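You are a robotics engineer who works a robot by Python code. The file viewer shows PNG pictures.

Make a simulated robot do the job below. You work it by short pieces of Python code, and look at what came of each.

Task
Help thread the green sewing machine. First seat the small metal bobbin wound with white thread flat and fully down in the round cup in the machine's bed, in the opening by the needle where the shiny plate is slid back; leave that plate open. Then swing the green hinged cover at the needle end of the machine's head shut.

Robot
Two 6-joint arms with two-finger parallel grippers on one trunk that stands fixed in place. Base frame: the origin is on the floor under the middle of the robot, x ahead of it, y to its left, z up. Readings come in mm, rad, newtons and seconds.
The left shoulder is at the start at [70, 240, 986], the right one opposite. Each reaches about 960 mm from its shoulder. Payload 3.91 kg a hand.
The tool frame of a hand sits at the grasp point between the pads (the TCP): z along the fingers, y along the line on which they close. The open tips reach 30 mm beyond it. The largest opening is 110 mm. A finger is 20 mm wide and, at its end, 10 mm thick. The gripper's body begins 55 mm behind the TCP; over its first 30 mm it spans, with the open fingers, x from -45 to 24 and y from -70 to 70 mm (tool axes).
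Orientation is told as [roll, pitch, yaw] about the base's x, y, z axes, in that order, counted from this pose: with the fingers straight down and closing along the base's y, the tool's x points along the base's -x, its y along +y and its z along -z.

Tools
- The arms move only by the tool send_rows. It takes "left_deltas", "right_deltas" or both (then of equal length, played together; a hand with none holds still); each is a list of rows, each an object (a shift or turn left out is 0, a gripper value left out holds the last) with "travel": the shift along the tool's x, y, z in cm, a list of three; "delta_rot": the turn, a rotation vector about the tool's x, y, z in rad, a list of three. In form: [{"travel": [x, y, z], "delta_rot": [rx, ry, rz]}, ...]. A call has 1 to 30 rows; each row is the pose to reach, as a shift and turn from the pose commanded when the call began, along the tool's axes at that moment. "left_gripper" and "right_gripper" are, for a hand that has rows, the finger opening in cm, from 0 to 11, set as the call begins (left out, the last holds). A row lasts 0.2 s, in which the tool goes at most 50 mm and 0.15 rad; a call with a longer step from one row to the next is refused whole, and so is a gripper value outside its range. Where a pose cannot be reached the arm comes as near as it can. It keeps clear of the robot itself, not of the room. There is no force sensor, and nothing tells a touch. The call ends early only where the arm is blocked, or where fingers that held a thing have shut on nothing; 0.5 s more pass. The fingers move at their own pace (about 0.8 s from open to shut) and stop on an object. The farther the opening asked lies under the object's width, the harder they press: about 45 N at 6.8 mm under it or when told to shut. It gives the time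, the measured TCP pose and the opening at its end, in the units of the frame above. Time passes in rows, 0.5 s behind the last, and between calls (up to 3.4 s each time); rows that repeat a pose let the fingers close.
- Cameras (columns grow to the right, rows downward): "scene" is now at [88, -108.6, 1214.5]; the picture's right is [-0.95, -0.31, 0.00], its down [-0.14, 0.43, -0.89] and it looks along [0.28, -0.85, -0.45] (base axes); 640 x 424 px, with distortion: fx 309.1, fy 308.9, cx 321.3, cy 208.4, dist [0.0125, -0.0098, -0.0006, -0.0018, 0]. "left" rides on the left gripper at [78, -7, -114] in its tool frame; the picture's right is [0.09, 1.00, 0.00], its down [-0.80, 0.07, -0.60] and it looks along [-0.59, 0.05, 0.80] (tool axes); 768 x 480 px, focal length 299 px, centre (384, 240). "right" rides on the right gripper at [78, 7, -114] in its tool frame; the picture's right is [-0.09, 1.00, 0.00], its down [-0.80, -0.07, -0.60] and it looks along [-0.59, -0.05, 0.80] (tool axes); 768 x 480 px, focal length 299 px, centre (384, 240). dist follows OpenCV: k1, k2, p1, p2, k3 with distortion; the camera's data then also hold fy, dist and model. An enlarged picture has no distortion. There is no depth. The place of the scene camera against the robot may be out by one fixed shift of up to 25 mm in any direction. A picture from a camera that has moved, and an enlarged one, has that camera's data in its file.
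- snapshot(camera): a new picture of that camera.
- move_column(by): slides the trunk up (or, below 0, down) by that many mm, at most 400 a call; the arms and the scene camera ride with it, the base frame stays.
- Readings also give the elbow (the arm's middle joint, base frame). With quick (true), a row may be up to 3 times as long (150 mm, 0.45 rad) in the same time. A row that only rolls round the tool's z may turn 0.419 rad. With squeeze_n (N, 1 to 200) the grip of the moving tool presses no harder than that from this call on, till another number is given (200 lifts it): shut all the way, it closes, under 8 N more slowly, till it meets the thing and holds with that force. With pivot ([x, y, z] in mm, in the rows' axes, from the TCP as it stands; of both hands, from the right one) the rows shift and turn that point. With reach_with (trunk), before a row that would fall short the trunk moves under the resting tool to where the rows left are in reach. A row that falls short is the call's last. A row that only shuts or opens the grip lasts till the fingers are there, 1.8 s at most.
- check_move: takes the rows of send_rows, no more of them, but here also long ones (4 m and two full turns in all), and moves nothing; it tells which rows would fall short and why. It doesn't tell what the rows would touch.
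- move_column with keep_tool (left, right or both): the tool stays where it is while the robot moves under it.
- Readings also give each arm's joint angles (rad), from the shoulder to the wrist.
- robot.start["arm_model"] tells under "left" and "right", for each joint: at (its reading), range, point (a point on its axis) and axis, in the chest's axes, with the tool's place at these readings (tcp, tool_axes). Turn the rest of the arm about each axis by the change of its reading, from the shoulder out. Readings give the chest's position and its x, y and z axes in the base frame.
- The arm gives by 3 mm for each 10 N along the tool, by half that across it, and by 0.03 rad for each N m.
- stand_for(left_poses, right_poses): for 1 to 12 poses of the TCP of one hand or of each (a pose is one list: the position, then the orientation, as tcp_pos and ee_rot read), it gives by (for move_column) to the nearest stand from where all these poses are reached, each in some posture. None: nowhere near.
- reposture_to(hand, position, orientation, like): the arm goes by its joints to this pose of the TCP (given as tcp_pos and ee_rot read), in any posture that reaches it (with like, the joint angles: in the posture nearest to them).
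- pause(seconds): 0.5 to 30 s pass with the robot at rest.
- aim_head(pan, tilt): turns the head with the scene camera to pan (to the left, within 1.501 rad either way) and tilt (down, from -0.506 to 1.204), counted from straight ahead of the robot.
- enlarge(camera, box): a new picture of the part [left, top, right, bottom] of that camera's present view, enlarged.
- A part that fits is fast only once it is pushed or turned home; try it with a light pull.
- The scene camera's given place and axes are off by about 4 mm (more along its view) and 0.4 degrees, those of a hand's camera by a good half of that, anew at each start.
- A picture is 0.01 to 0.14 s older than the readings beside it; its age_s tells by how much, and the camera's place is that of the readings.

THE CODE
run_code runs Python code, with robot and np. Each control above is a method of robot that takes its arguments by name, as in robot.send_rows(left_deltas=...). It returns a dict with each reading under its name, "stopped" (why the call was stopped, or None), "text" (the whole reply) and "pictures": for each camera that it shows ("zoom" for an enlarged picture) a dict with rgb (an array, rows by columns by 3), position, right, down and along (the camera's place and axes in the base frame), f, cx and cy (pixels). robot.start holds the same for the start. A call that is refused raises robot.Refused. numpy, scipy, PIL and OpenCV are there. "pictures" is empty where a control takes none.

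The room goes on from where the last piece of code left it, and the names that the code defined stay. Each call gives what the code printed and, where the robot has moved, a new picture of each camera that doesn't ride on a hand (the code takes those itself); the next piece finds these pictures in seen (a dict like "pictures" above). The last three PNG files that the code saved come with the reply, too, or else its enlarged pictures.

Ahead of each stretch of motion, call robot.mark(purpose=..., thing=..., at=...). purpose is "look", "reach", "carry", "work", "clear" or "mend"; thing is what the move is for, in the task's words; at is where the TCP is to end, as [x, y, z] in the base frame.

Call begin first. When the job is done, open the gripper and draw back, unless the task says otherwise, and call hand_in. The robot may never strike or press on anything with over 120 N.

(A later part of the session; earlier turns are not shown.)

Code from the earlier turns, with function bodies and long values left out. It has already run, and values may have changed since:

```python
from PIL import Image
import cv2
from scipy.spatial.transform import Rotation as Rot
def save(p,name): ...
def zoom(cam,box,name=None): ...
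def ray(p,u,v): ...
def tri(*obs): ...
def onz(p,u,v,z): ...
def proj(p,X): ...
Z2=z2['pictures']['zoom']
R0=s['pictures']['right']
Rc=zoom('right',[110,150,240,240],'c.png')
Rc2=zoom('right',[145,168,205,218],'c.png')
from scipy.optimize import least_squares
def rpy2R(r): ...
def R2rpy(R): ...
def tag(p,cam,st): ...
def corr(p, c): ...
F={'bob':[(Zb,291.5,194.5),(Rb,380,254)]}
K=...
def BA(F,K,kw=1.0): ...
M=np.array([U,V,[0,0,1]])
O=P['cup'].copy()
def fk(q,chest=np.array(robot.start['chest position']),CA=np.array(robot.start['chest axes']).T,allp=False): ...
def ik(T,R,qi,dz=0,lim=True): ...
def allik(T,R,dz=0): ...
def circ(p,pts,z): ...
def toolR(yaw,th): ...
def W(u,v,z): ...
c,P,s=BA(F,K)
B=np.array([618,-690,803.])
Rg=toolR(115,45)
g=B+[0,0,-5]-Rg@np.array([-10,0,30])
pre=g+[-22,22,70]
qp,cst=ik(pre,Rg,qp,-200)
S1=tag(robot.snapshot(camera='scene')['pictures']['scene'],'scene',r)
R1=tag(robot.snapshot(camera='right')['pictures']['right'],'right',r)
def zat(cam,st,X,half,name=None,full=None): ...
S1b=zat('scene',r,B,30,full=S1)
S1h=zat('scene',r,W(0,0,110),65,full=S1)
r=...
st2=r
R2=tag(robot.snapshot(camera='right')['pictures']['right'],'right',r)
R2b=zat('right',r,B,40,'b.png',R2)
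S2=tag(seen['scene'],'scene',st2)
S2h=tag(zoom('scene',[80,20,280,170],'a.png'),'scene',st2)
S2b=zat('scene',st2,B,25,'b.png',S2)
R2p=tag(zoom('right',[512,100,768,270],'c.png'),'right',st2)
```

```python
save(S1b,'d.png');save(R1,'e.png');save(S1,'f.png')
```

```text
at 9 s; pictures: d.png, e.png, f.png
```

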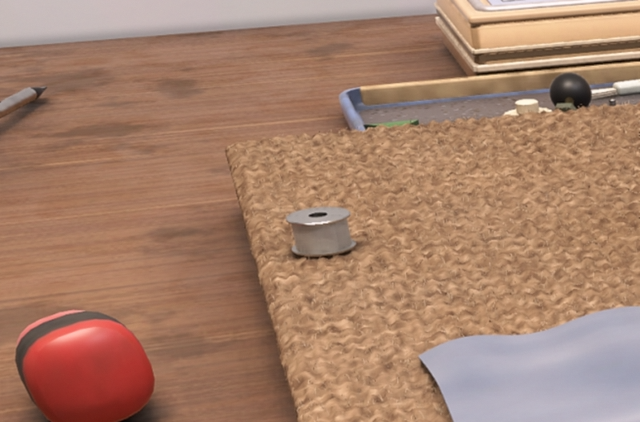

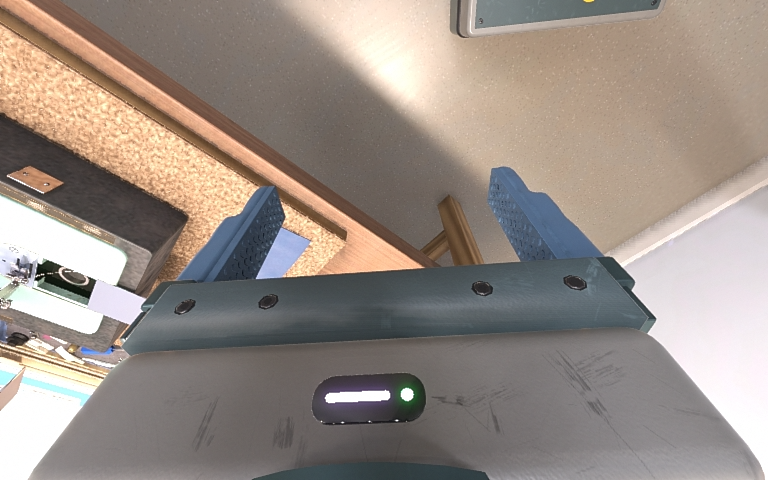

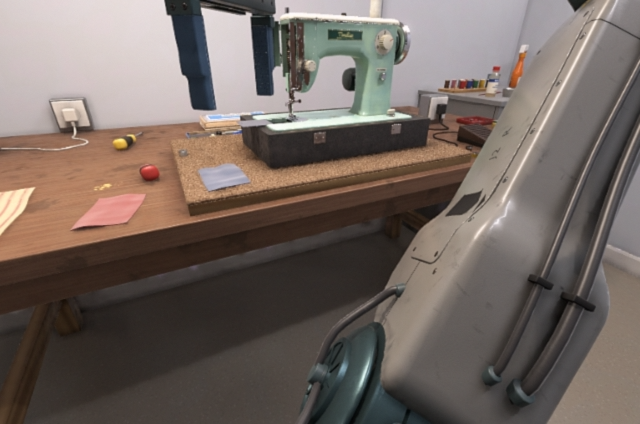

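```python
F['bob']+=[(S1b,318,215),(S2b,317.5,211.5),(R2b,395,225.5)]
F['plate far']+=[(R2p,648,9),(S1h,280,373)]
F['plate near']+=[(S1h,304,388)]
F['plate ofar']=[(R2p,319,155),(Z2,97,254),(S1h,186,379),(S2h,476,282)]
F['plate onear']=[(R2p,501,455),(Z2,136,318),(S1h,203,397),(S2h,491,297)]
F['scr top']+=[(S1h,394,77)];F['scr bot']+=[(S1h,389,268)];F['knob']+=[(S1h,432,201)]
F['cv front bot in']+=[(S2h,552,174)]
for n in ('blue1','blue2','blue3','mat corner','mat low'): F.pop(n)
def skey(p): return (p['cam'],tuple(p['T']))
def corr2(p,c,e):
    k=c.copy();o=0 if p['cam']=='scene' else 6
    if skey(p) in e: k[o:o+6]=k[o:o+6]+e[skey(p)]
    return corr(p,k)
def BA2(F,K,kw=0.8):
    names=list(F);keys=sorted({skey(o[0]) for n in names for o in F[n]});nk=len(keys);b=12+6*nk
    X0=np.concatenate([np.zeros(b)]+[tri(*F[n])[0] for n in names])
    def res(x):
        c=x[:12];e={k:x[12+6*i:18+6*i] for i,k in enumerate(keys)}
        r=[c[:3]/15,c[3:6]/0.005,c[6:9]/np.array([1.6,1.6,2.5]),c[9:12]/0.003]+[v/np.array([.5,.5,.5,.001,.001,.001]) for v in e.values()]
        cache={}
        def C(p):
            if id(p) not in cache: cache[id(p)]=corr2(p,c,e)
            return cache[id(p)]
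        for i,n in enumerate(names):
            for p,u,v in F[n]:
                r.append((proj(C(p),x[b+3*i:b+3+3*i])-[u,v])/np.hypot(1.2,p['f']*0.0005))
        for X,p,u,v in K:
            d=np.linalg.norm(X-p['position'])
            r.append((proj(C(p) if p['cam']=='scene' else corr(p,c),X)-[u,v])*d/p['f']/kw)
        return np.concatenate(r)
    s=least_squares(res,X0,loss='soft_l1',f_scale=2,x_scale='jac',max_nfev=40)
    cov=np.linalg.inv(s.jac.T@s.jac);sd=np.sqrt(np.diag(cov))
    return s.x[:12],{k:s.x[12+6*i:18+6*i] for i,k in enumerate(keys)},{n:s.x[b+3*i:b+3+3*i] for i,n in enumerate(names)},{n:sd[b+3*i:b+3+3*i] for i,n in enumerate(names)},s
c,e,P,SD,s=BA2(F,K);np.set_printoptions(suppress=True,linewidth=150);print(c.round(4),s.cost)
for k in e: print(k,e[k].round(4))
for n in P: print(n,P[n].round(1),SD[n].round(1),(M@(P[n]-O)).round(1))
print('bob dia',circ(corr2(R2b,c,e),[(320,226),(395,153),(470,226),(395,298)],P['bob'][2]))
for h in (10,11,12): print(h,circ(corr2(R2b,c,e),[(476,250),(403,321),(345,297),(460,295)],P['bob'][2]-h))
T2=np.array(st2['right_tcp_pos']);RR=rpy2R(st2['right_ee_rot'])
S2f=tag(zoom('scene',[130,85,220,145]),'scene',st2)
im=S2f['rgb'].copy()
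for sy in (-1,1):
  for y in (55.3,65):
    for x in (-10,10):
        u,v=proj(corr2(S2f,c,e),T2+RR@[x,sy*y,30]);cv2.circle(im,(int(round(u)),int(round(v))),2,(255,0,0),-1)
Image.fromarray(im).save('a.png')
```

```text
[ 5.521   3.3866 -1.1023  0.0042  0.0031 -0.0063  0.2067  1.6777  2.2157 -0.0006 -0.0008  0.0018] 19.648642546511372
('right', (np.float64(276.0), np.float64(-416.3), np.float64(1194.3))) [-0.0597  0.1704  0.0725 -0.0002 -0.     -0.    ]
('right', (np.float64(590.5), np.float64(-655.9), np.float64(895.9))) [-0.1801  0.1136 -0.0356  0.     -0.0003  0.0002]
('scene', (np.float64(276.0), np.float64(-416.3), np.float64(1194.3))) [-0.256   0.0018  0.1192  0.0001 -0.0002 -0.0004]
('scene', (np.float64(276.8), np.float64(-415.2), np.float64(994.4))) [ 0.2124 -0.0946 -0.1509  0.0004  0.0002  0.0002]
('scene', (np.float64(590.5), np.float64(-655.9), np.float64(895.9))) [ 0.0464  0.0966  0.0296 -0.0003  0.0001 -0.0001]
bob [ 618.9 -692.6  800.8] [0.7 0.8 1.6] [214.  -87.  -68.7]
cup [ 404.7 -782.   859. ] [1.2 1.8 1.9] [ -1.5  -0.6 -10.5]
plate far [ 445.9 -786.4  869.9] [0.8 0.9 1.1] [ 24.8 -32.6   0.4]
plate near [ 401.9 -742.1  869.9] [0.9 1.3 1.4] [24.5 29.9  0.4]
screw [ 355.5 -799.5  870.4] [1.1 1.9 1.8] [-48.8  21.4   0.8]
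h1 [ 341.5 -828.7  869.6] [1.1 2.1 1.9] [-79.3  10.4   0.1]
h2 [ 332.1 -837.1  870.2] [1.1 2.1 1.9] [-91.9  11.    0.7]
hole [ 367.8 -821.2  870.7] [1.1 2.  1.9] [-55.3  -2.7   1.2]
np near [ 363.8 -779.3  869.8] [1.1 1.8 1.8] [-28.8  30.    0.3]
np far [ 408.3 -823.7  869.8] [1.3 2.1 2. ] [-28.1 -32.9   0.3]
cv front top out [ 451.5 -775.7 1073.2] [1.8 2.4 1.5] [ 36.3 -28.9 203.7]
cv front top in [ 434.3 -768.5 1072.4] [1.6 2.3 1.5] [ 29.1 -11.7 202.8]
cv front bot in [ 433.7 -768.6  952.6] [1.2 1.6 1.4] [ 28.6 -11.4  83. ]
cv front bot out [ 450.3 -772.9  970.2] [1.6 2.2 1.8] [ 37.4 -26.  100.7]
cv back top out [ 430.7 -828.5 1072.5] [1.9 3.  1.7] [-15.5 -51.9 203. ]
cv back top in [ 412.5 -819.6 1072.8] [1.7 2.8 1.6] [-22.2 -32.9 203.3]
cv back bot in [ 412.6 -817.5  984.9] [1.6 2.6 1.9] [-20.7 -31.4 115.3]
cv back bot out [ 428.1 -825.5  984.2] [1.7 2.7 1.9] [-15.3 -48.  114.7]
scr top [ 354.2 -797.  1058.2] [1.1 1.7 1.2] [-48.   24.1 188.6]
scr bot [ 358.3 -791.5  945.1] [1.1 1.6 1.3] [-41.3  25.2  75.6]
knob [ 325.7 -788.9  987.3] [1.  1.6 1.2] [-62.7  49.8 117.8]
red1 [ 580.1 -529.9  761.5] [2.  1.4 2.7] [ 300.3   56.3 -108. ]
red2 [ 643.5 -483.7  761.9] [2.4 1.3 2.9] [ 377.9   44.8 -107.7]
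plate ofar [ 494.3 -738.   869.7] [0.7 0.9 1.2] [ 93.3 -32.    0.2]
plate onear [ 450.9 -693.3  870.5] [0.7 0.8 1.1] [93.7 30.3  1. ]
bob dia (array([ 618.92, -692.66,    9.92]), np.float64(0.01))
10 (array([ 618.69, -692.41,   10.23]), np.float64(0.11))
11 (array([ 618.88, -692.66,   10.27]), np.float64(0.11))
12 (array([ 619.07, -692.91,   10.31]), np.float64(0.11))
at 9 s; pictures: a.png
```

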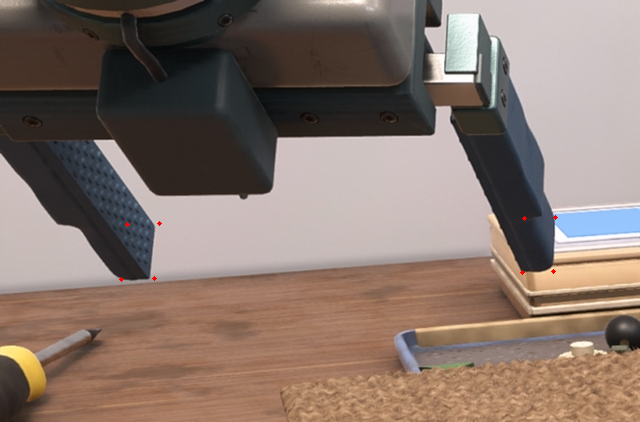

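```python
cmd=[pre.copy(),Rg.copy()]
def mkrows(poses):
    T,R=cmd
    return [{'travel':[float(x) for x in R.T@(t-T)/10],'delta_rot':[float(x) for x in Rot.from_matrix(R.T@r).as_rotvec()]} for t,r in poses]
def go(poses,grip=None,**kw):
    a=dict(right_deltas=mkrows(poses),**kw)
    if grip is not None: a['right_gripper']=grip
    r=robot.send_rows(**a)
    cmd[0],cmd[1]=np.array(poses[-1][0],float),poses[-1][1].copy()
    print('stopped',r['stopped'],'tcp',r['right_tcp_pos'],'want',cmd[0].round(1),'rot',r['right_ee_rot'],R2rpy(cmd[1]).round(3),'w',r['right_width'],'q',r['right_joint angles'],'chest',r['chest position'])
    return r
def ease(n): 
    t=np.arange(1,n+1)/n;return t*t*(3-2*t)
def bez(pts,s):
    pts=[np.array(p,float) for p in pts]
    while len(pts)>1: pts=[a+(b-a)*s for a,b in zip(pts,pts[1:])]
    return pts[0]
def slerp(Ra,Rb,s): return Ra@Rot.from_rotvec(Rot.from_matrix(Ra.T@Rb).as_rotvec()*s).as_matrix()
B=np.array([618.9,-692.6,800.6])
LOW=np.array([-10,0,30.])
g=B+[0,0,-5.5]-Rg@LOW
path=[(bez([pre,g+[0,0,35],g],s),Rg) for s in ease(8)]
print(robot.check_move(right_deltas=mkrows(path))['text'])
robot.mark(purpose='reach',thing='bobbin',at=[float(x) for x in g.round(1)])
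st3=go(path,grip=3.4)
R3b=zat('right',st3,B,50,'a.png');S3b=zat('scene',st3,B+[0,0,5],25,'b.png')
print(proj(corr(R3b,c),B))
```

```text
every row is in reach
stopped None tcp [613.7, -678.8, 823.2] want [ 612.9 -679.8  823.4] rot [-0.002, 0.786, 2.006] [0.    0.785 2.007] w 34.0 q [-0.408, 2.407, 0.0, 1.45, -1.534, 0.979, 1.436] chest [1.5, 1.0, 785.1]
[386.51498799 243.43174626]
at 11 s; pictures: scene, a.png, b.png
```

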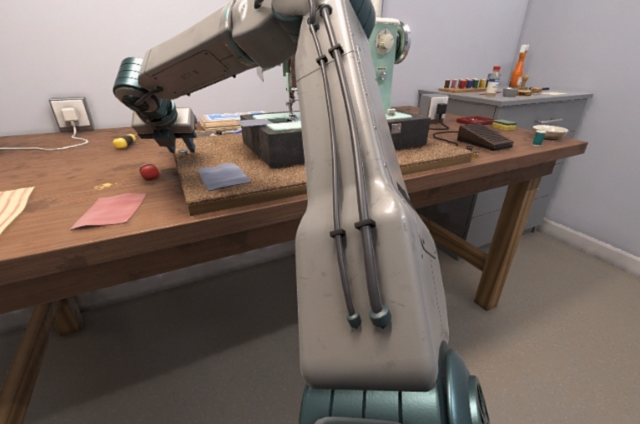

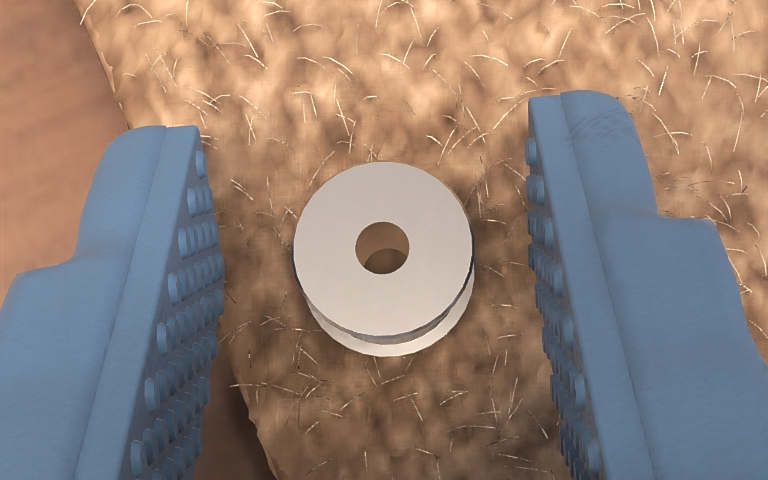

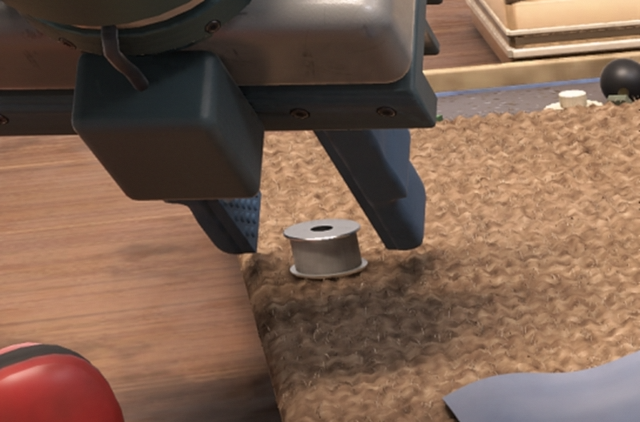

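```python
st4=go([(cmd[0].copy(),cmd[1].copy())],grip=0,squeeze_n=12)
R4b=zat('right',st4,B,50,'a.png');S4b=zat('scene',st4,B+[0,0,5],25,'b.png')
# clearance model for the way into the opening (machine frame)
O=np.array([404.7,-782.0,869.8])
def boxpts(x,y,z,step=2.):
    ax=[np.linspace(a,b,max(2,int((b-a)/step)+1)) for a,b in (x,y,z)]
    G=np.array(np.meshgrid(*ax,indexing='ij'));m=np.zeros(G.shape[1:],bool)
    m[[0,-1]]=True;m[:,[0,-1]]=True;m[:,:,[0,-1]]=True
    return G[:,m].T
def hand(w):
    h=w/2
    return {'tip':np.vstack([boxpts((-10,10),(h,h+10.5),(3,30),1),boxpts((-10,10),(-h-10.5,-h),(3,30),1)]),
    'finger':np.vstack([boxpts((-11,11),(h,h+19),(-55,3)),boxpts((-11,11),(-h-19,-h),(-55,3))]),
    'body':boxpts((-45,24),(-70,70),(-85,-55),4),'body2':boxpts((-45,38),(-72,72),(-130,-85),4),'cam':boxpts((30,100),(-22,36),(-140,-95),4),'wrist':boxpts((-50,50),(-50,50),(-240,-130),5)}
OB={'plate':((26,95),(-33,31),(-15,.5)),'nplate':((-80,-27),(-33,31),(-15,.5)),'bedn':((-300,52),(27,90),(-15,0)),'bedf':((-300,52),(-90,-29),(-15,0)),
'foot':((-50,-28),(-20,15),(0,12)),'bar':((-55,-17),(-25,8),(25,75)),'head':((-300,-20),(-32,28),(68,230)),'guide':((-45,-25),(28,40),(70,175)),'knob':((-82,-40),(25,53),(97,140))}
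def dbox(p,b):
    b=np.array(b,float);d=np.maximum(b[:,0]-p,p-b[:,1]);return np.linalg.norm(np.maximum(d,0),axis=1)+np.minimum(d.max(1),0)
HG=np.array([-20.5,-32,0])
def dcover(p,ang):
    q=(p-HG)@Rot.from_euler('z',-ang,degrees=True).as_matrix();return dbox(q,((0,20),(0,56),(83,204)))
def clear(T,R,w,ang=67.3,n=5):
    out=[]
    for k,p in hand(w).items():
        p=(p@R.T+T-O)@M.T
        out+=[(round(float(dbox(p,b).min()),1),k,o) for o,b in OB.items()]+[(round(float(dcover(p,ang).min()),1),k,'cover')]
    return sorted(out)[:n]
for yaw in (85,90,95,100):
    R=toolR(yaw,45);print(yaw,clear(W(0,0,-9.5)-R@LOW,R,26,n=11))
R=toolR(90,45)
for dr,z in ((0,10),(10,15),(30,25)): print(dr,z,clear(W(dr*.707,dr*.707,z)-R@LOW,R,20,n=8))
```

```text
stopped None tcp [613.3, -678.9, 823.4] want [ 612.9 -679.8  823.4] rot [0.003, 0.785, 2.009] [0.    0.785 2.007] w 19.8 q [-0.408, 2.407, 0.0, 1.449, -1.532, 0.983, 1.433] chest [1.5, 1.0, 785.1]
85 [(2.0, 'tip', 'foot'), (2.5, 'tip', 'bedn'), (2.5, 'tip', 'plate'), (3.3, 'tip', 'nplate'), (3.9, 'cam', 'cover'), (4.2, 'tip', 'bedf'), (7.8, 'cam', 'head'), (8.4, 'finger', 'plate'), (8.9, 'finger', 'bedn'), (9.7, 'cam', 'guide'), (9.9, 'tip', 'bar')]
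90 [(1.3, 'tip', 'foot'), (1.9, 'tip', 'plate'), (2.7, 'tip', 'nplate'), (3.1, 'tip', 'bedn'), (4.7, 'tip', 'bedf'), (5.1, 'cam', 'head'), (5.4, 'cam', 'cover'), (6.8, 'cam', 'guide'), (8.4, 'finger', 'plate'), (8.8, 'tip', 'bar'), (8.9, 'finger', 'bedn')]
95 [(0.9, 'tip', 'foot'), (1.3, 'tip', 'plate'), (2.1, 'tip', 'nplate'), (2.2, 'cam', 'head'), (3.8, 'tip', 'bedn'), (4.0, 'cam', 'guide'), (5.3, 'tip', 'bedf'), (7.1, 'cam', 'cover'), (7.7, 'tip', 'bar'), (8.4, 'finger', 'plate'), (8.9, 'finger', 'bedn')]
100 [(-0.2, 'cam', 'head'), (0.6, 'tip', 'foot'), (0.9, 'tip', 'plate'), (1.3, 'cam', 'guide'), (1.7, 'tip', 'nplate'), (4.5, 'tip', 'bedn'), (6.1, 'tip', 'bedf'), (6.6, 'tip', 'bar'), (7.3, 'finger', 'bar'), (8.4, 'finger', 'plate'), (8.9, 'cam', 'cover')]
0 10 [(-2.7, 'tip', 'bar'), (5.1, 'cam', 'head'), (5.4, 'cam', 'cover'), (6.9, 'cam', 'guide'), (9.8, 'tip', 'foot'), (10.5, 'finger', 'bar'), (14.8, 'tip', 'plate'), (15.6, 'tip', 'nplate')]
10 15 [(2.1, 'tip', 'bar'), (9.7, 'cam', 'cover'), (14.8, 'cam', 'head'), (15.1, 'cam', 'guide'), (15.1, 'tip', 'plate'), (16.0, 'tip', 'bedn'), (18.5, 'tip', 'foot'), (20.0, 'finger', 'head')]
30 25 [(22.1, 'tip', 'bar'), (24.5, 'tip', 'plate'), (25.0, 'tip', 'bedn'), (27.2, 'cam', 'cover'), (30.1, 'finger', 'head'), (30.6, 'tip', 'head'), (30.9, 'finger', 'guide'), (31.0, 'finger', 'cover')]
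at 13 s; pictures: scene, a.png, b.png
```

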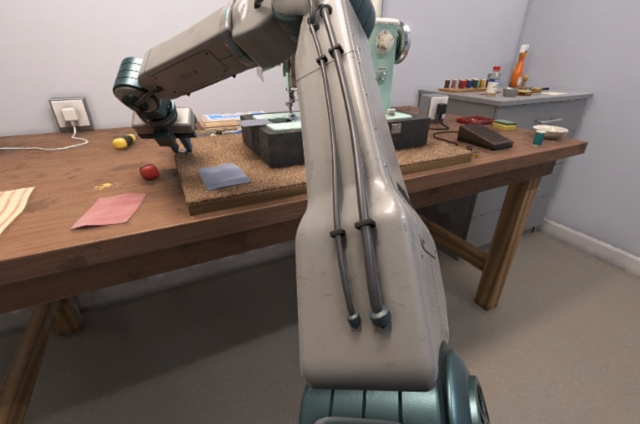

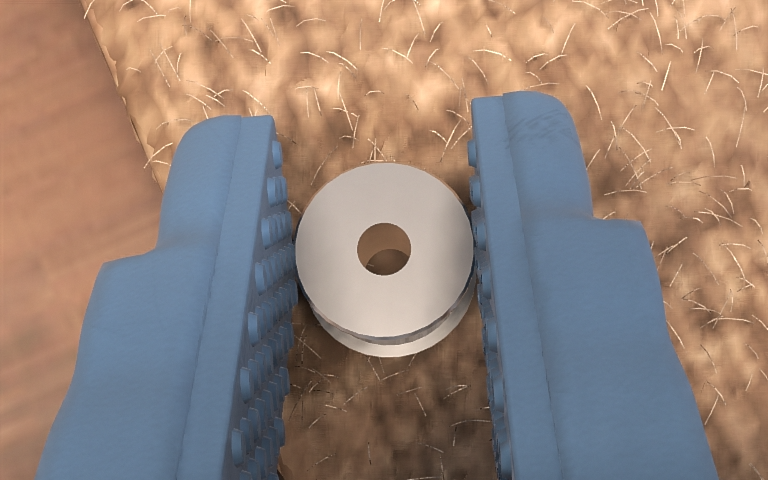

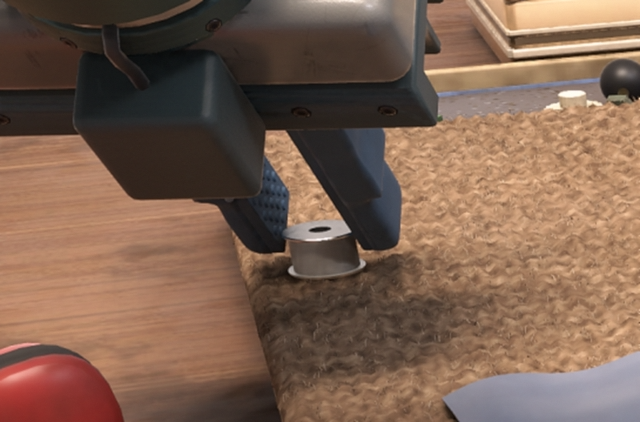

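```python
OB['case']=((-340,80),(-115,115),(-85,-5))
Rc_=toolR(87,45)
rh=-Rc_[:,2].copy();rh[2]=0;rh/=np.linalg.norm(rh)
l0=cmd[0]+cmd[1]@LOW;l3=O+rh*28+[0,0,24]
ctrl=[l0,l0+[0,0,110],W(95,35,50),l3]
path=[]
for s in ease(18):
    R=slerp(Rg,Rc_,s**1.5);path.append((bez(ctrl,s)-R@LOW,R))
for T,R in path[::2]+path[-1:]: print((M@(T+R@LOW-O)).round(0),clear(T,R,20,n=2),ik(T,R,st4['right_joint angles'],-200)[0].round(2))
ck=robot.check_move(right_deltas=mkrows(path))['text'];print(ck)
if ck.startswith('every row') and min(clear(T,R,20)[0][0] for T,R in path)>15:
    robot.mark(purpose='carry',thing='bobbin',at=[float(x) for x in (W(0,0,-9.5)-Rc_@LOW).round(1)])
    st5=go(path)
    R5=tag(robot.snapshot(camera='right')['pictures']['right'],'right',st5);save(R5,'a.png')
    R5c=zat('right',st5,W(0,0,-5),90,'b.png',R5);S5=zat('scene',st5,W(20,20,70),70,'c.png')
```

```text
[215. -86. -72.] [(67.5, 'body', 'plate'), (78.5, 'body2', 'plate')] [-0.41  2.41  0.    1.44 -1.52  0.98  1.43]
[214. -84. -52.] [(72.0, 'body', 'plate'), (83.9, 'body2', 'plate')] [-0.39  2.43  0.    1.42 -1.49  1.    1.39]
[204. -75. -22.] [(74.9, 'body', 'plate'), (88.4, 'finger', 'plate')] [-0.34  2.44  0.    1.41 -1.46  1.06  1.37]
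[181. -55.   6.] [(68.5, 'tip', 'plate'), (71.9, 'finger', 'plate')] [-0.25  2.42  0.    1.44 -1.48  1.16  1.37]
[146. -28.  26.] [(41.5, 'tip', 'plate'), (56.1, 'finger', 'plate')] [-0.14  2.37  0.    1.5  -1.54  1.29  1.41]
[105.  -2.  34.] [(33.9, 'tip', 'plate'), (40.2, 'tip', 'case')] [-0.02  2.3   0.    1.56 -1.62  1.44  1.45]
[67. 15. 34.] [(33.5, 'tip', 'plate'), (34.0, 'tip', 'bedn')] [ 0.08  2.21  0.    1.6  -1.71  1.57  1.49]
[38. 20. 29.] [(28.6, 'tip', 'plate'), (29.1, 'tip', 'bedn')] [ 0.13  2.14  0.    1.6  -1.79  1.67  1.5 ]
[23. 19. 25.] [(22.6, 'tip', 'bar'), (24.2, 'tip', 'plate')] [ 0.15  2.11  0.    1.59 -1.83  1.71  1.51]
[21. 19. 24.] [(21.0, 'tip', 'bar'), (23.5, 'tip', 'plate')] [ 0.15  2.1   0.    1.59 -1.83  1.72  1.51]
every row is in reach
stopped None tcp [405.9, -739.8, 920.7] want [ 406.9 -739.9  922.1] rot [-0.002, 0.783, 1.518] [0.    0.785 1.518] w 19.8 q [0.164, 2.098, 0.0, 1.59, -1.834, 1.724, 1.511] chest [1.1, 0.7, 785.1]
at 17 s; pictures: scene, a.png, b.png, c.png
```

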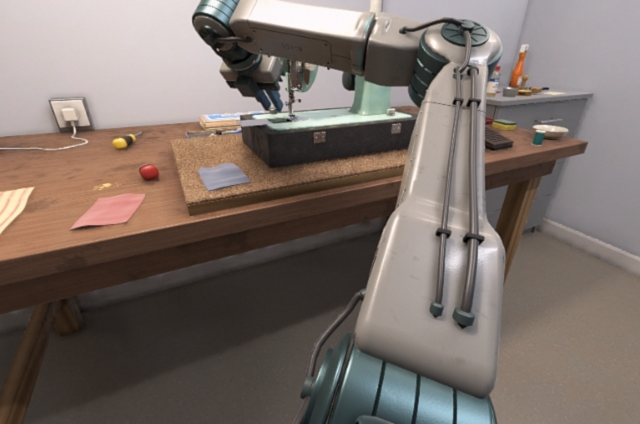

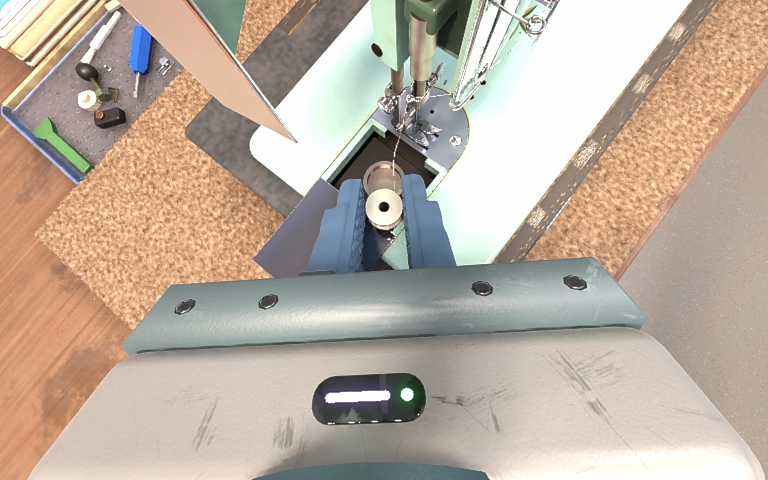

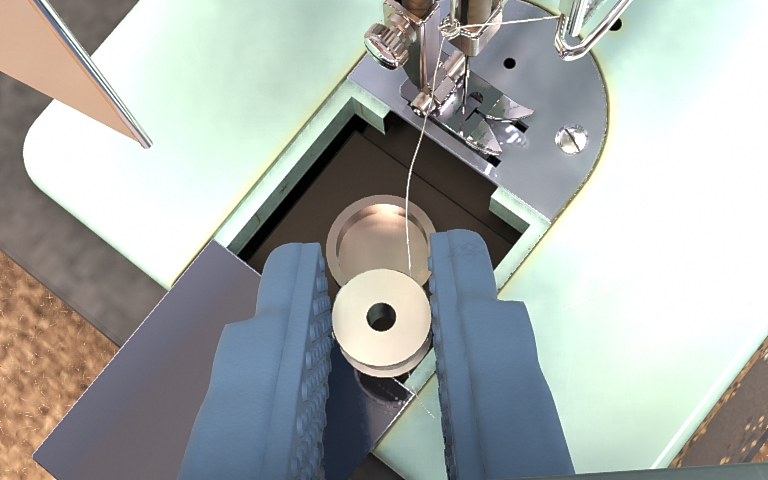

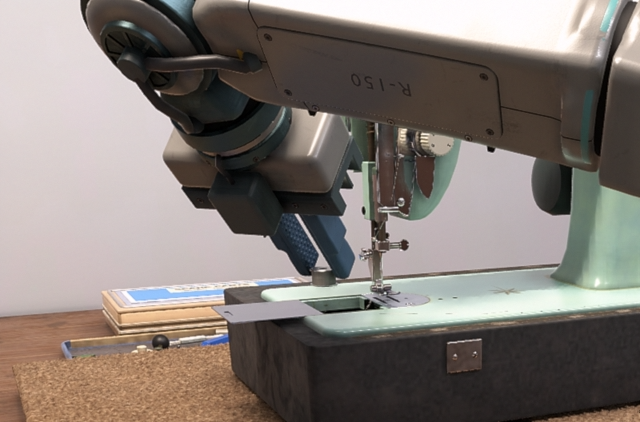

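```python
R5d=tag(zoom('right',[304,115,464,235],'a.png'),'right',st5)
R5e=tag(zoom('right',[328,155,440,232],'b.png'),'right',st5)
S5b=zat('scene',st5,W(0,0,20),27,'c.png')
for n in ('cup','plate far','plate near','screw','hole','np near','np far','plate ofar','cv front bot in'): print(n,proj(corr(R5c,c),P[n]).round(1),proj(corr(S5b,c),P[n]).round(1))
```

```text
cup [386.2 249.2] [329.2 319.4]
plate far [215.8 239.4] [210.3 270.5]
plate near [414.8 393.8] [276.5 308.8]
screw [575.9 138.3] [501.8 281.8]
hole [513.2  62.6] [490.3 265. ]
np near [553.6 222.5] [450.4 294.2]
np far [350.2  78.4] [373.2 257.8]
plate ofar [ 34.8 457.7] [-14.8 289.3]
cv front bot in [152.3 143.1] [198.2 -14.6]
at 17 s; pictures: a.png, b.png, c.png
```

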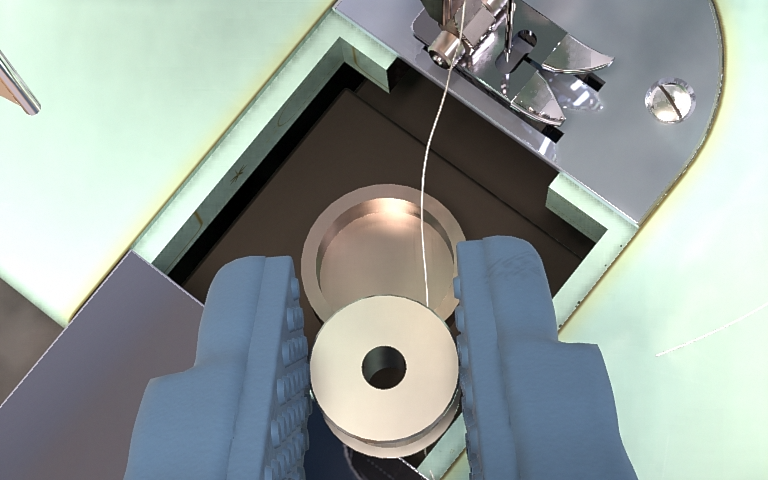

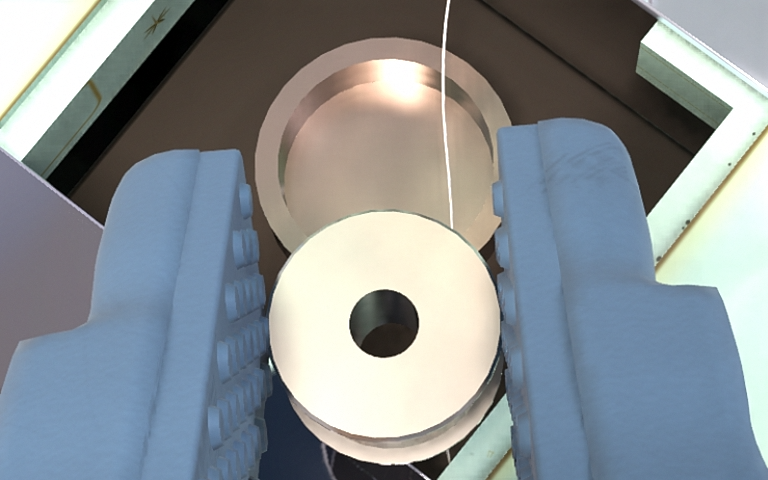

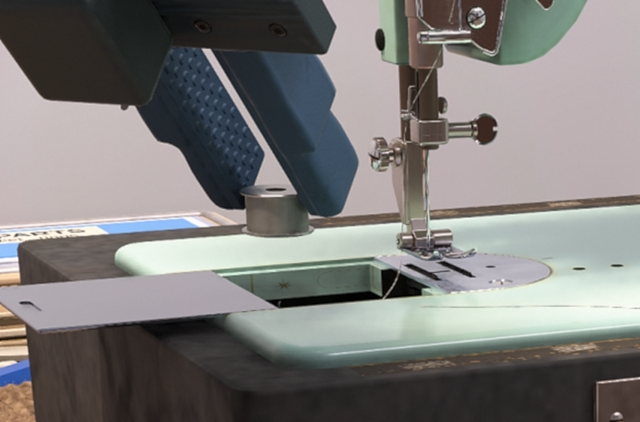

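```python
for n,uv in {'plate far':(214,239),'plate near':(413,393),'screw':(572,139),'hole':(509.5,63),'np near':(551,222),'np far':(348,78),'plate ofar':(32,457)}.items(): F[n].append((R5c,*uv))
for n,uv in {'plate far':(212,270),'plate near':(278,307),'screw':(501,280),'hole':(490,265),'h1':(579,268),'h2':(617,265)}.items(): F[n].append((S5b,*uv))
F['thumb']=[(R5c,380,47),(S5b,378,154),(Rc,187,296),(Z2,379,145)]
F['footscrew']=[(R5d,440,55),(S5b,402,241),(Rc,229,235)]
F['held']=[(R5e,384,323.5),(S5b,276,189.5)]
F['bob']+=[(R3b,382.5,248),(S3b,322,228.5)]
def cupuv(p,pts,z):
    x=circ(corr(p,c),pts,z)[0];return proj(corr(p,c),[x[0],x[1],z])
cupO5=[(256,165),(386,37.5),(295,75),(478,75),(283,243)];cupI5=[(279,165),(386,59),(310,90),(462,90)]
F['cup']=[(Z2,344,266),(Rc2,*cupuv(Rc2,[(275,222),(331,176),(455,275),(402,325),(410,205),(315,293)],859)),(R5e,*cupuv(R5e,cupO5,859))]
c,e,P,SD,s=BA2(F,K);print(c.round(4),s.cost)
for k in e: print(k[0],np.array(k[1]),e[k].round(4))
for n in P: print(n,P[n].round(1),SD[n].round(1),(M@(P[n]-O)).round(1))
zc=P['cup'][2];C5=corr2(R5e,c,e)
print('out',circ(C5,cupO5,zc),'in',circ(C5,cupI5,zc))
for d in (6,8,10,12): print(d,np.linalg.norm(onz(C5,386,82,zc-d)[:2]-P['cup'][:2]))
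print('held dia',circ(C5,[(269,323),(384,210),(500,323),(384,438)],P['held'][2]))
for h in (10,11,12): print(h,circ(C5,[(390,464),(300,420),(480,420),(340,452),(440,452)],P['held'][2]-h))
print('held in tool',R5e['R'].T@(P['held']-R5e['T']),'at grasp',R4b['R'].T@(onz(corr(R4b,c),384,249,P['bob'][2])-R4b['T']))
C5d=corr2(R5d,c,e)
for n,uv,z in [('ledge far',(250,150),-1.5),('ledge near',(580,265),-1.5),('lug far',(385,69),-1.5),('lug near',(550,189),-1.5),('toe',(565,121),4)]: print(n,(M@(onz(C5d,*uv,O[2]+z)-O)).round(1))
```

```text
[ 5.7     3.3642 -0.998   0.004   0.0025 -0.0066  0.2322  1.6057  2.1961 -0.0007 -0.0006  0.0008] 23.886337735692816
right [ 276.  -416.3 1194.3] [-0.1062  0.1432  0.1337 -0.0001  0.0001 -0.    ]
right [ 405.9 -739.8  920.7] [ 0.2587  0.1094 -0.1561 -0.      0.0002 -0.    ]
right [ 590.5 -655.9  895.9] [-0.4208  0.2161  0.07   -0.0001 -0.0005  0.0001]
right [ 613.7 -678.8  823.2] [ 0.0733 -0.2953 -0.0328  0.0002  0.      0.    ]
scene [ 276.  -416.3 1194.3] [-0.2314 -0.0431  0.1375  0.0002 -0.0002 -0.0004]
scene [ 276.8 -415.2  994.4] [ 0.2328 -0.1275 -0.1504  0.0005  0.0003  0.0003]
scene [ 405.9 -739.8  920.7] [-0.0517  0.0922 -0.0191 -0.0002 -0.0001 -0.0001]
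scene [ 590.5 -655.9  895.9] [ 0.0598  0.0627  0.0283 -0.0002  0.0001 -0.    ]
scene [ 613.7 -678.8  823.2] [-0.0031  0.0188  0.0022 -0.0001 -0.     -0.    ]
bob [ 619.1 -692.4  800.8] [0.6 0.6 1.4] [215.8 -86.4 -69. ]
cup [ 405.6 -782.7  858.4] [0.5 0.7 1.1] [  0.2  -1.1 -11.4]
plate far [ 446.1 -786.5  869.7] [0.5 0.7 1. ] [ 26.4 -32.2  -0.1]
plate near [ 402.  -742.1  870. ] [0.5 0.6 1. ] [26.  30.3  0.2]
screw [ 356.  -799.5  870.3] [0.6 0.8 1. ] [-47.   21.6   0.5]
h1 [ 341.8 -828.6  869.8] [0.7 1.2 1.2] [-77.5  10.8  -0. ]
h2 [ 332.6 -837.6  869.9] [0.8 1.2 1.2] [-90.4  10.9   0.1]
hole [ 368.3 -821.5  870.4] [0.6 0.8 1.1] [-53.6  -2.7   0.6]
np near [ 364.1 -779.5  869.8] [0.6 0.8 1.1] [-27.2  30.3  -0. ]
np far [ 408.7 -823.8  869.8] [0.6 1.  1.3] [-26.5 -32.6  -0. ]
cv front top out [ 452.  -775.8 1073.1] [1.6 2.2 1.4] [ 38.1 -28.7 203.3]
cv front top in [ 434.7 -768.5 1072.3] [1.5 2.1 1.4] [ 30.8 -11.4 202.5]
cv front bot in [ 434.1 -768.7  952.5] [1.1 1.5 1.3] [ 30.3 -11.1  82.7]
cv front bot out [ 450.7 -772.9  970.1] [1.5 2.1 1.7] [ 39.2 -25.8 100.3]
cv back top out [ 431.2 -828.7 1072.4] [1.7 2.7 1.6] [-13.8 -51.9 202.6]
cv back top in [ 413.  -819.7 1072.7] [1.5 2.6 1.5] [-20.5 -32.8 202.9]
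cv back bot in [ 413.1 -817.6  984.7] [1.5 2.4 1.8] [-19.  -31.3 114.9]
cv back bot out [ 428.6 -825.7  984.1] [1.5 2.5 1.8] [-13.6 -47.9 114.3]
scr top [ 354.6 -797.2 1058.1] [0.9 1.4 1.1] [-46.3  24.3 188.3]
scr bot [ 358.6 -791.7  945. ] [0.9 1.4 1.2] [-39.6  25.4  75.2]
knob [ 326.1 -789.1  987.3] [0.8 1.4 1.1] [-61.   50.  117.5]
red1 [ 580.2 -529.7  761.4] [1.9 1.3 2.6] [ 302.    56.9 -108.4]
red2 [ 643.5 -483.5  761.8] [2.4 1.3 2.8] [ 379.6   45.5 -108. ]
plate ofar [ 494.7 -738.   869.7] [0.5 0.6 1. ] [ 95.  -31.7  -0.1]
plate onear [ 451.2 -693.3  870.4] [0.6 0.6 1. ] [95.3 30.7  0.6]
thumb [ 399.8 -809.9  902.7] [0.6 0.8 1.1] [-23.1 -16.5  32.9]
footscrew [ 392.4 -808.7  878.1] [0.6 0.8 1.1] [-27.5 -10.4   8.3]
held [ 406.2 -753.4  900.4] [0.5 0.6 1. ] [21.1 19.4 30.6]
out (array([ 405.56, -782.7 ,   14.3 ]), np.float64(0.08)) in (array([ 405.55, -782.93,   11.65]), np.float64(0.01))
6 11.607389465893146
8 12.394133624895591
10 13.191178774833688
12 13.988561277968548
held dia (array([ 406.21, -753.42,    9.97]), np.float64(0.06))
10 (array([ 406.26, -753.27,   10.29]), np.float64(0.04))
11 (array([ 406.29, -753.52,   10.35]), np.float64(0.04))
12 (array([ 406.32, -753.77,   10.41]), np.float64(0.04))
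held in tool [-4.73327892 -0.98121568 23.96052206] at grasp [-6.0262532   0.5485095  25.92881427]
ledge far [  0.8 -28.6  -1.5]
ledge near [-16.9  26.8  -1.5]
lug far [-24.  -19.6  -1.5]
lug near [-24.   15.1  -1.5]
toe [-32.4  11.1   4. ]
at 17 s; pictures: none, as the robot has not moved
```

```python
A0=np.array([R0['right'],R0['down'],R0['along']]).T;camR=R0['R'].T@A0;camT=R0['R'].T@(R0['position']-R0['T'])
def toolof(p):
    A=np.array([p['right'],p['down'],p['along']]).T;R=A@camR.T;return p['position']-R@camT,R
Tn,Rn=toolof(R5e);print('now',Tn.round(1),R2rpy(Rn).round(3),'cmd',cmd[0].round(1),'held in tool',Rn.T@(P['held']-Tn),'low corner z',(Tn+Rn@LOW)[2])
OB['bar']=((-55,-28),(-25,8),(25,75));OB['thumb']=((-30,-22),(-23,-10),(26,40));OB['foot']=((-50,-31),(-20,15),(0,8));OB['fscrew']=((-35,-27),(-14,-7),(4,12))
Cup=np.array([405.56,-782.8,858.4])
d=Cup+[0,0,14]-P['held'];T0_=cmd[0].copy();T1_=T0_+d
path=[(bez([T0_,T1_+[0,4,12],T1_],s),Rc_) for s in ease(8)]
for T,R in path: print((M@(T+R@LOW-O)).round(1),clear(T+Tn-T0_,R,20,n=3))
assert min(clear(T+Tn-T0_,R,20)[0][0] for T,R in path)>1.5
st6=go(path)
R6e=tag(zoom('right',[328,165,440,242],'a.png'),'right',st6)
R6d=tag(zoom('right',[284,130,484,260],'b.png'),'right',st6)
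S6b=zat('scene',st6,W(0,0,20),27,'c.png')
print(toolof(R6e)[0])
```

```text
now [ 407.1 -739.1  923.3] [-0.002  0.782  1.52 ] cmd [ 406.9 -739.9  922.1] held in tool [-6.04702492  0.21298004 26.37825461] low corner z 895.0205249034692
[19.1 17.4 22.6] [(22.3, 'cam', 'cover'), (23.4, 'tip', 'plate'), (23.9, 'tip', 'bedn')]
[15.3 13.8 19.1] [(17.3, 'cam', 'cover'), (19.9, 'tip', 'plate'), (20.4, 'tip', 'bedn')]
[10.6  9.2 14.3] [(11.4, 'cam', 'cover'), (15.1, 'tip', 'plate'), (15.7, 'tip', 'bedn')]
[6.2 4.9 9. ] [(6.9, 'cam', 'cover'), (11.1, 'tip', 'bar'), (11.1, 'tip', 'plate')]
[2.9 1.7 4. ] [(5.1, 'cam', 'cover'), (9.2, 'tip', 'bar'), (9.7, 'tip', 'plate')]
[ 0.8 -0.4 -0.1] [(4.0, 'cam', 'cover'), (6.1, 'tip', 'case'), (7.7, 'cam', 'head')]
[-0.2 -1.3 -2.9] [(3.3, 'tip', 'case'), (3.5, 'cam', 'cover'), (6.3, 'cam', 'head')]
[-0.4 -1.6 -4. ] [(2.3, 'tip', 'case'), (3.3, 'cam', 'cover'), (5.9, 'cam', 'head')]
stopped None tcp [406.7, -770.5, 894.8] want [ 406.3 -769.3  894.1] rot [-0.002, 0.783, 1.518] [0.    0.785 1.518] w 19.8 q [0.187, 1.991, 0.0, 1.562, -1.948, 1.733, 1.468] chest [1.1, 0.7, 785.1]
[ 405.76896463 -769.60543118  895.332302  ]
at 18 s; pictures: scene, a.png, b.png, c.png
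```

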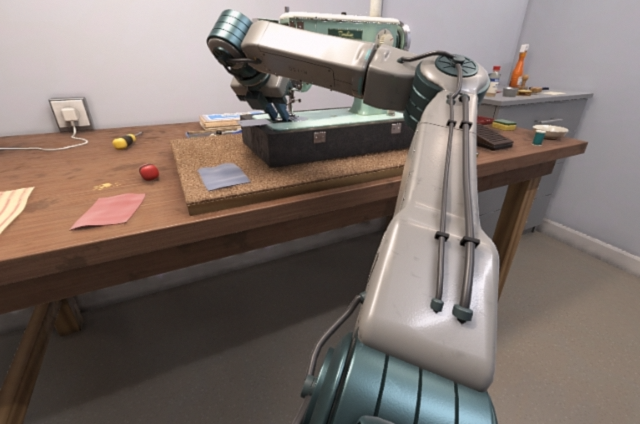

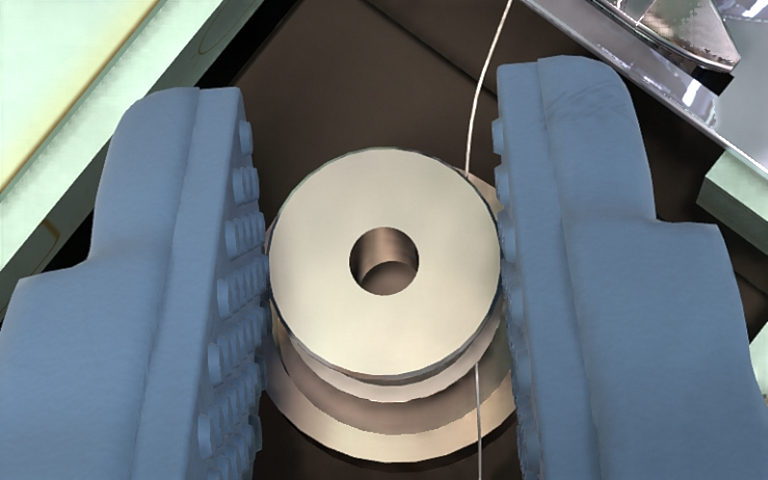

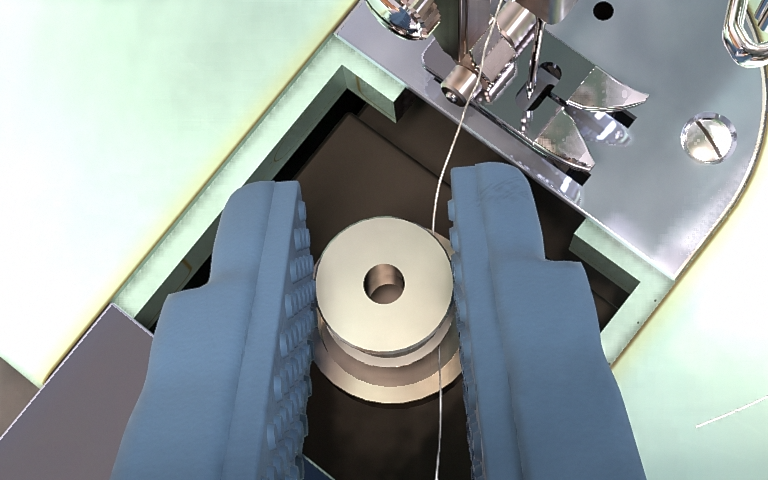

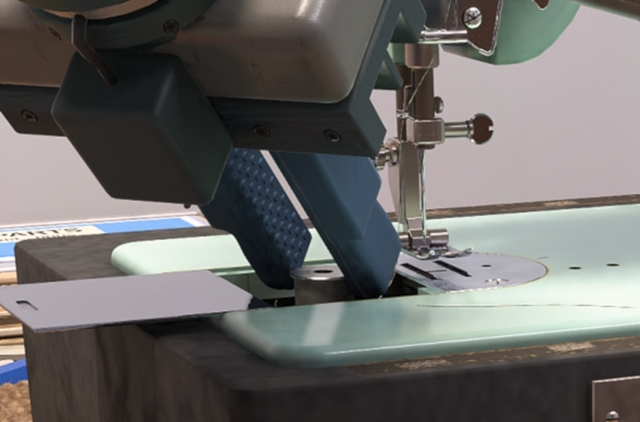

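```python
for n,uv in {'plate far':(113,302),'screw':(708.5,138),'hole':(603,10),'np near':(675,279),'np far':(335,34),'footscrew':(452,94)}.items(): F[n].append((R6d,*uv))
for n,uv in {'plate far':(209,269),'plate near':(276,306),'screw':(498,279),'hole':(487,264),'h1':(575,267),'h2':(614,264)}.items(): F[n].append((S6b,*uv))
F['held6']=[(R6e,384,261),(S6b,323,270)]
cupO6=[(390,462),(300,431),(490,430),(475,178),(268,395),(513,405)]
F['cup'].append((R6e,*cupuv(R6e,cupO6,858.4)))
c,e,P,SD,s=BA2(F,K);print(c.round(4),s.cost)
for n in ('cup','held','held6','plate far','plate near','screw'): print(n,P[n].round(2))
C6=corr2(R6e,c,e)
print(circ(C6,cupO6,P['cup'][2]),circ(C6,[(269,261),(384,148),(500,261),(384,375)],P['held6'][2]))
im=R6e['rgb'].copy()
for X,r_,col in ((P['cup'],14.3,(255,0,0)),(P['cup'],11.7,(255,0,0)),(np.r_[P['held6'][:2],P['cup'][2]],10.25,(0,200,0))):
    for t in np.linspace(0,6.28,72):
        u,v=proj(C6,X+[r_*np.cos(t),r_*np.sin(t),0]);cv2.circle(im,(int(round(u)),int(round(v))),1,col,-1)
Image.fromarray(im).save('a.png')
```

```text
[ 5.8042  3.6099 -1.2425  0.0043  0.0027 -0.0072  0.2785  1.7171  2.128  -0.0003 -0.0008  0.0005] 28.292927806294845
cup [ 405.42 -782.77  858.56]
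held [ 406.06 -753.48  900.49]
held6 [ 405.46 -783.54  872.78]
plate far [ 445.99 -786.78  869.73]
plate near [ 401.8  -742.27  870.06]
screw [ 355.89 -799.75  870.53]
(array([ 405.4 , -782.77,   14.4 ]), np.float64(0.14)) (array([ 405.42, -783.58,    9.92]), np.float64(0.04))
at 18 s; pictures: a.png
```

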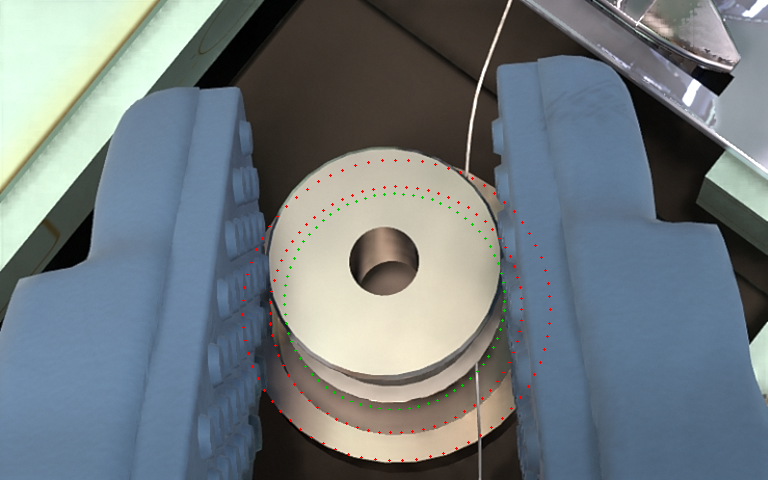

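```python
T0_=cmd[0].copy();T1_=T0_+[0,0.8,-7.7]
st7=go([(bez([T0_,T0_+[0,0.8,-2],T1_],s),Rc_) for s in ease(4)])
R7e=tag(zoom('right',[328,165,440,242],'a.png'),'right',st7)
R7d=tag(zoom('right',[284,130,484,260],'b.png'),'right',st7)
S7b=zat('scene',st7,W(0,0,20),27,'c.png')
print(toolof(R7e)[0])
```

```text
stopped None tcp [406.1, -768.2, 887.0] want [ 406.3 -768.5  886.4] rot [-0.002, 0.783, 1.518] [0.    0.785 1.518] w 19.8 q [0.194, 1.97, 0.0, 1.574, -1.967, 1.742, 1.477] chest [1.1, 0.7, 785.1]
[ 407.65536505 -768.24144326  888.19797985]
at 20 s; pictures: scene, a.png, b.png, c.png
```

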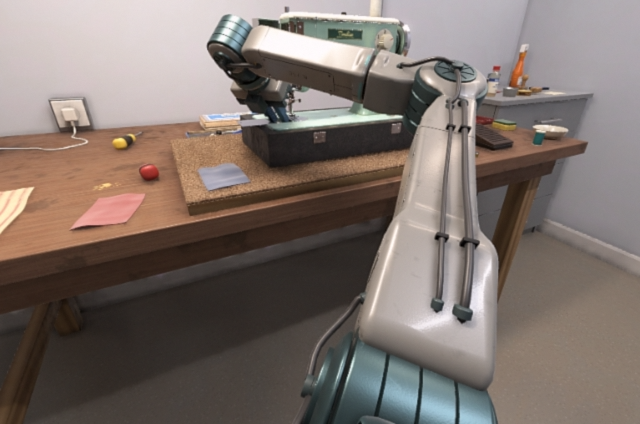

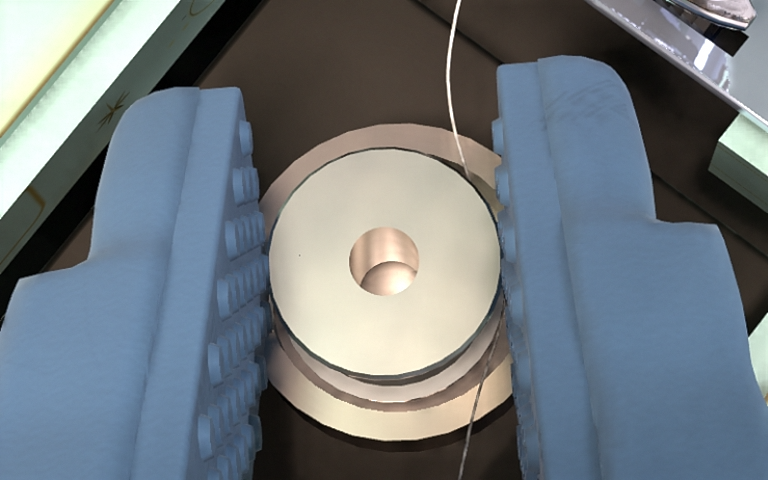

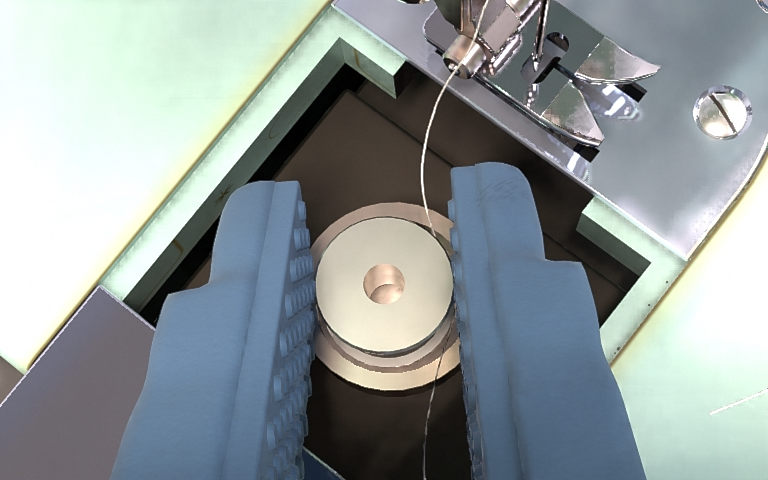

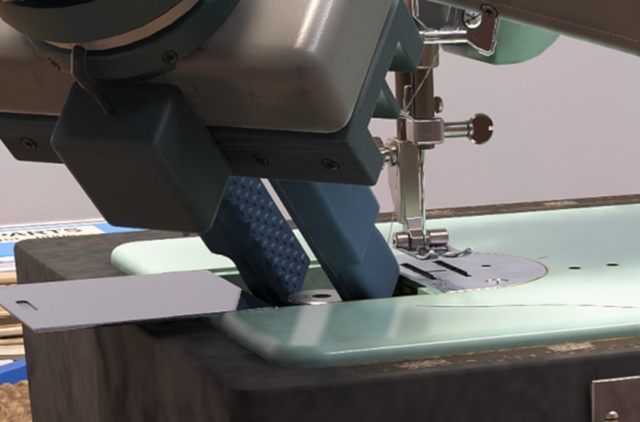

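```python
Tout=cmd[0]+rh*34+[0,0,42]
robot.mark(purpose='clear',thing='bobbin',at=[float(x) for x in Tout.round(1)])
st8=go([(cmd[0].copy(),Rc_)],grip=2.45)
R8e=tag(zoom('right',[328,165,440,242],'a.png'),'right',st8)
S8b=zat('scene',st8,W(0,0,20),27,'c.png')
```

```text
stopped None tcp [405.9, -767.8, 886.7] want [ 406.3 -768.5  886.4] rot [0.0, 0.783, 1.518] [0.    0.785 1.518] w 24.9 q [0.194, 1.97, 0.0, 1.576, -1.969, 1.745, 1.477] chest [1.1, 0.7, 785.1]
at 20 s; pictures: scene, a.png, c.png
```

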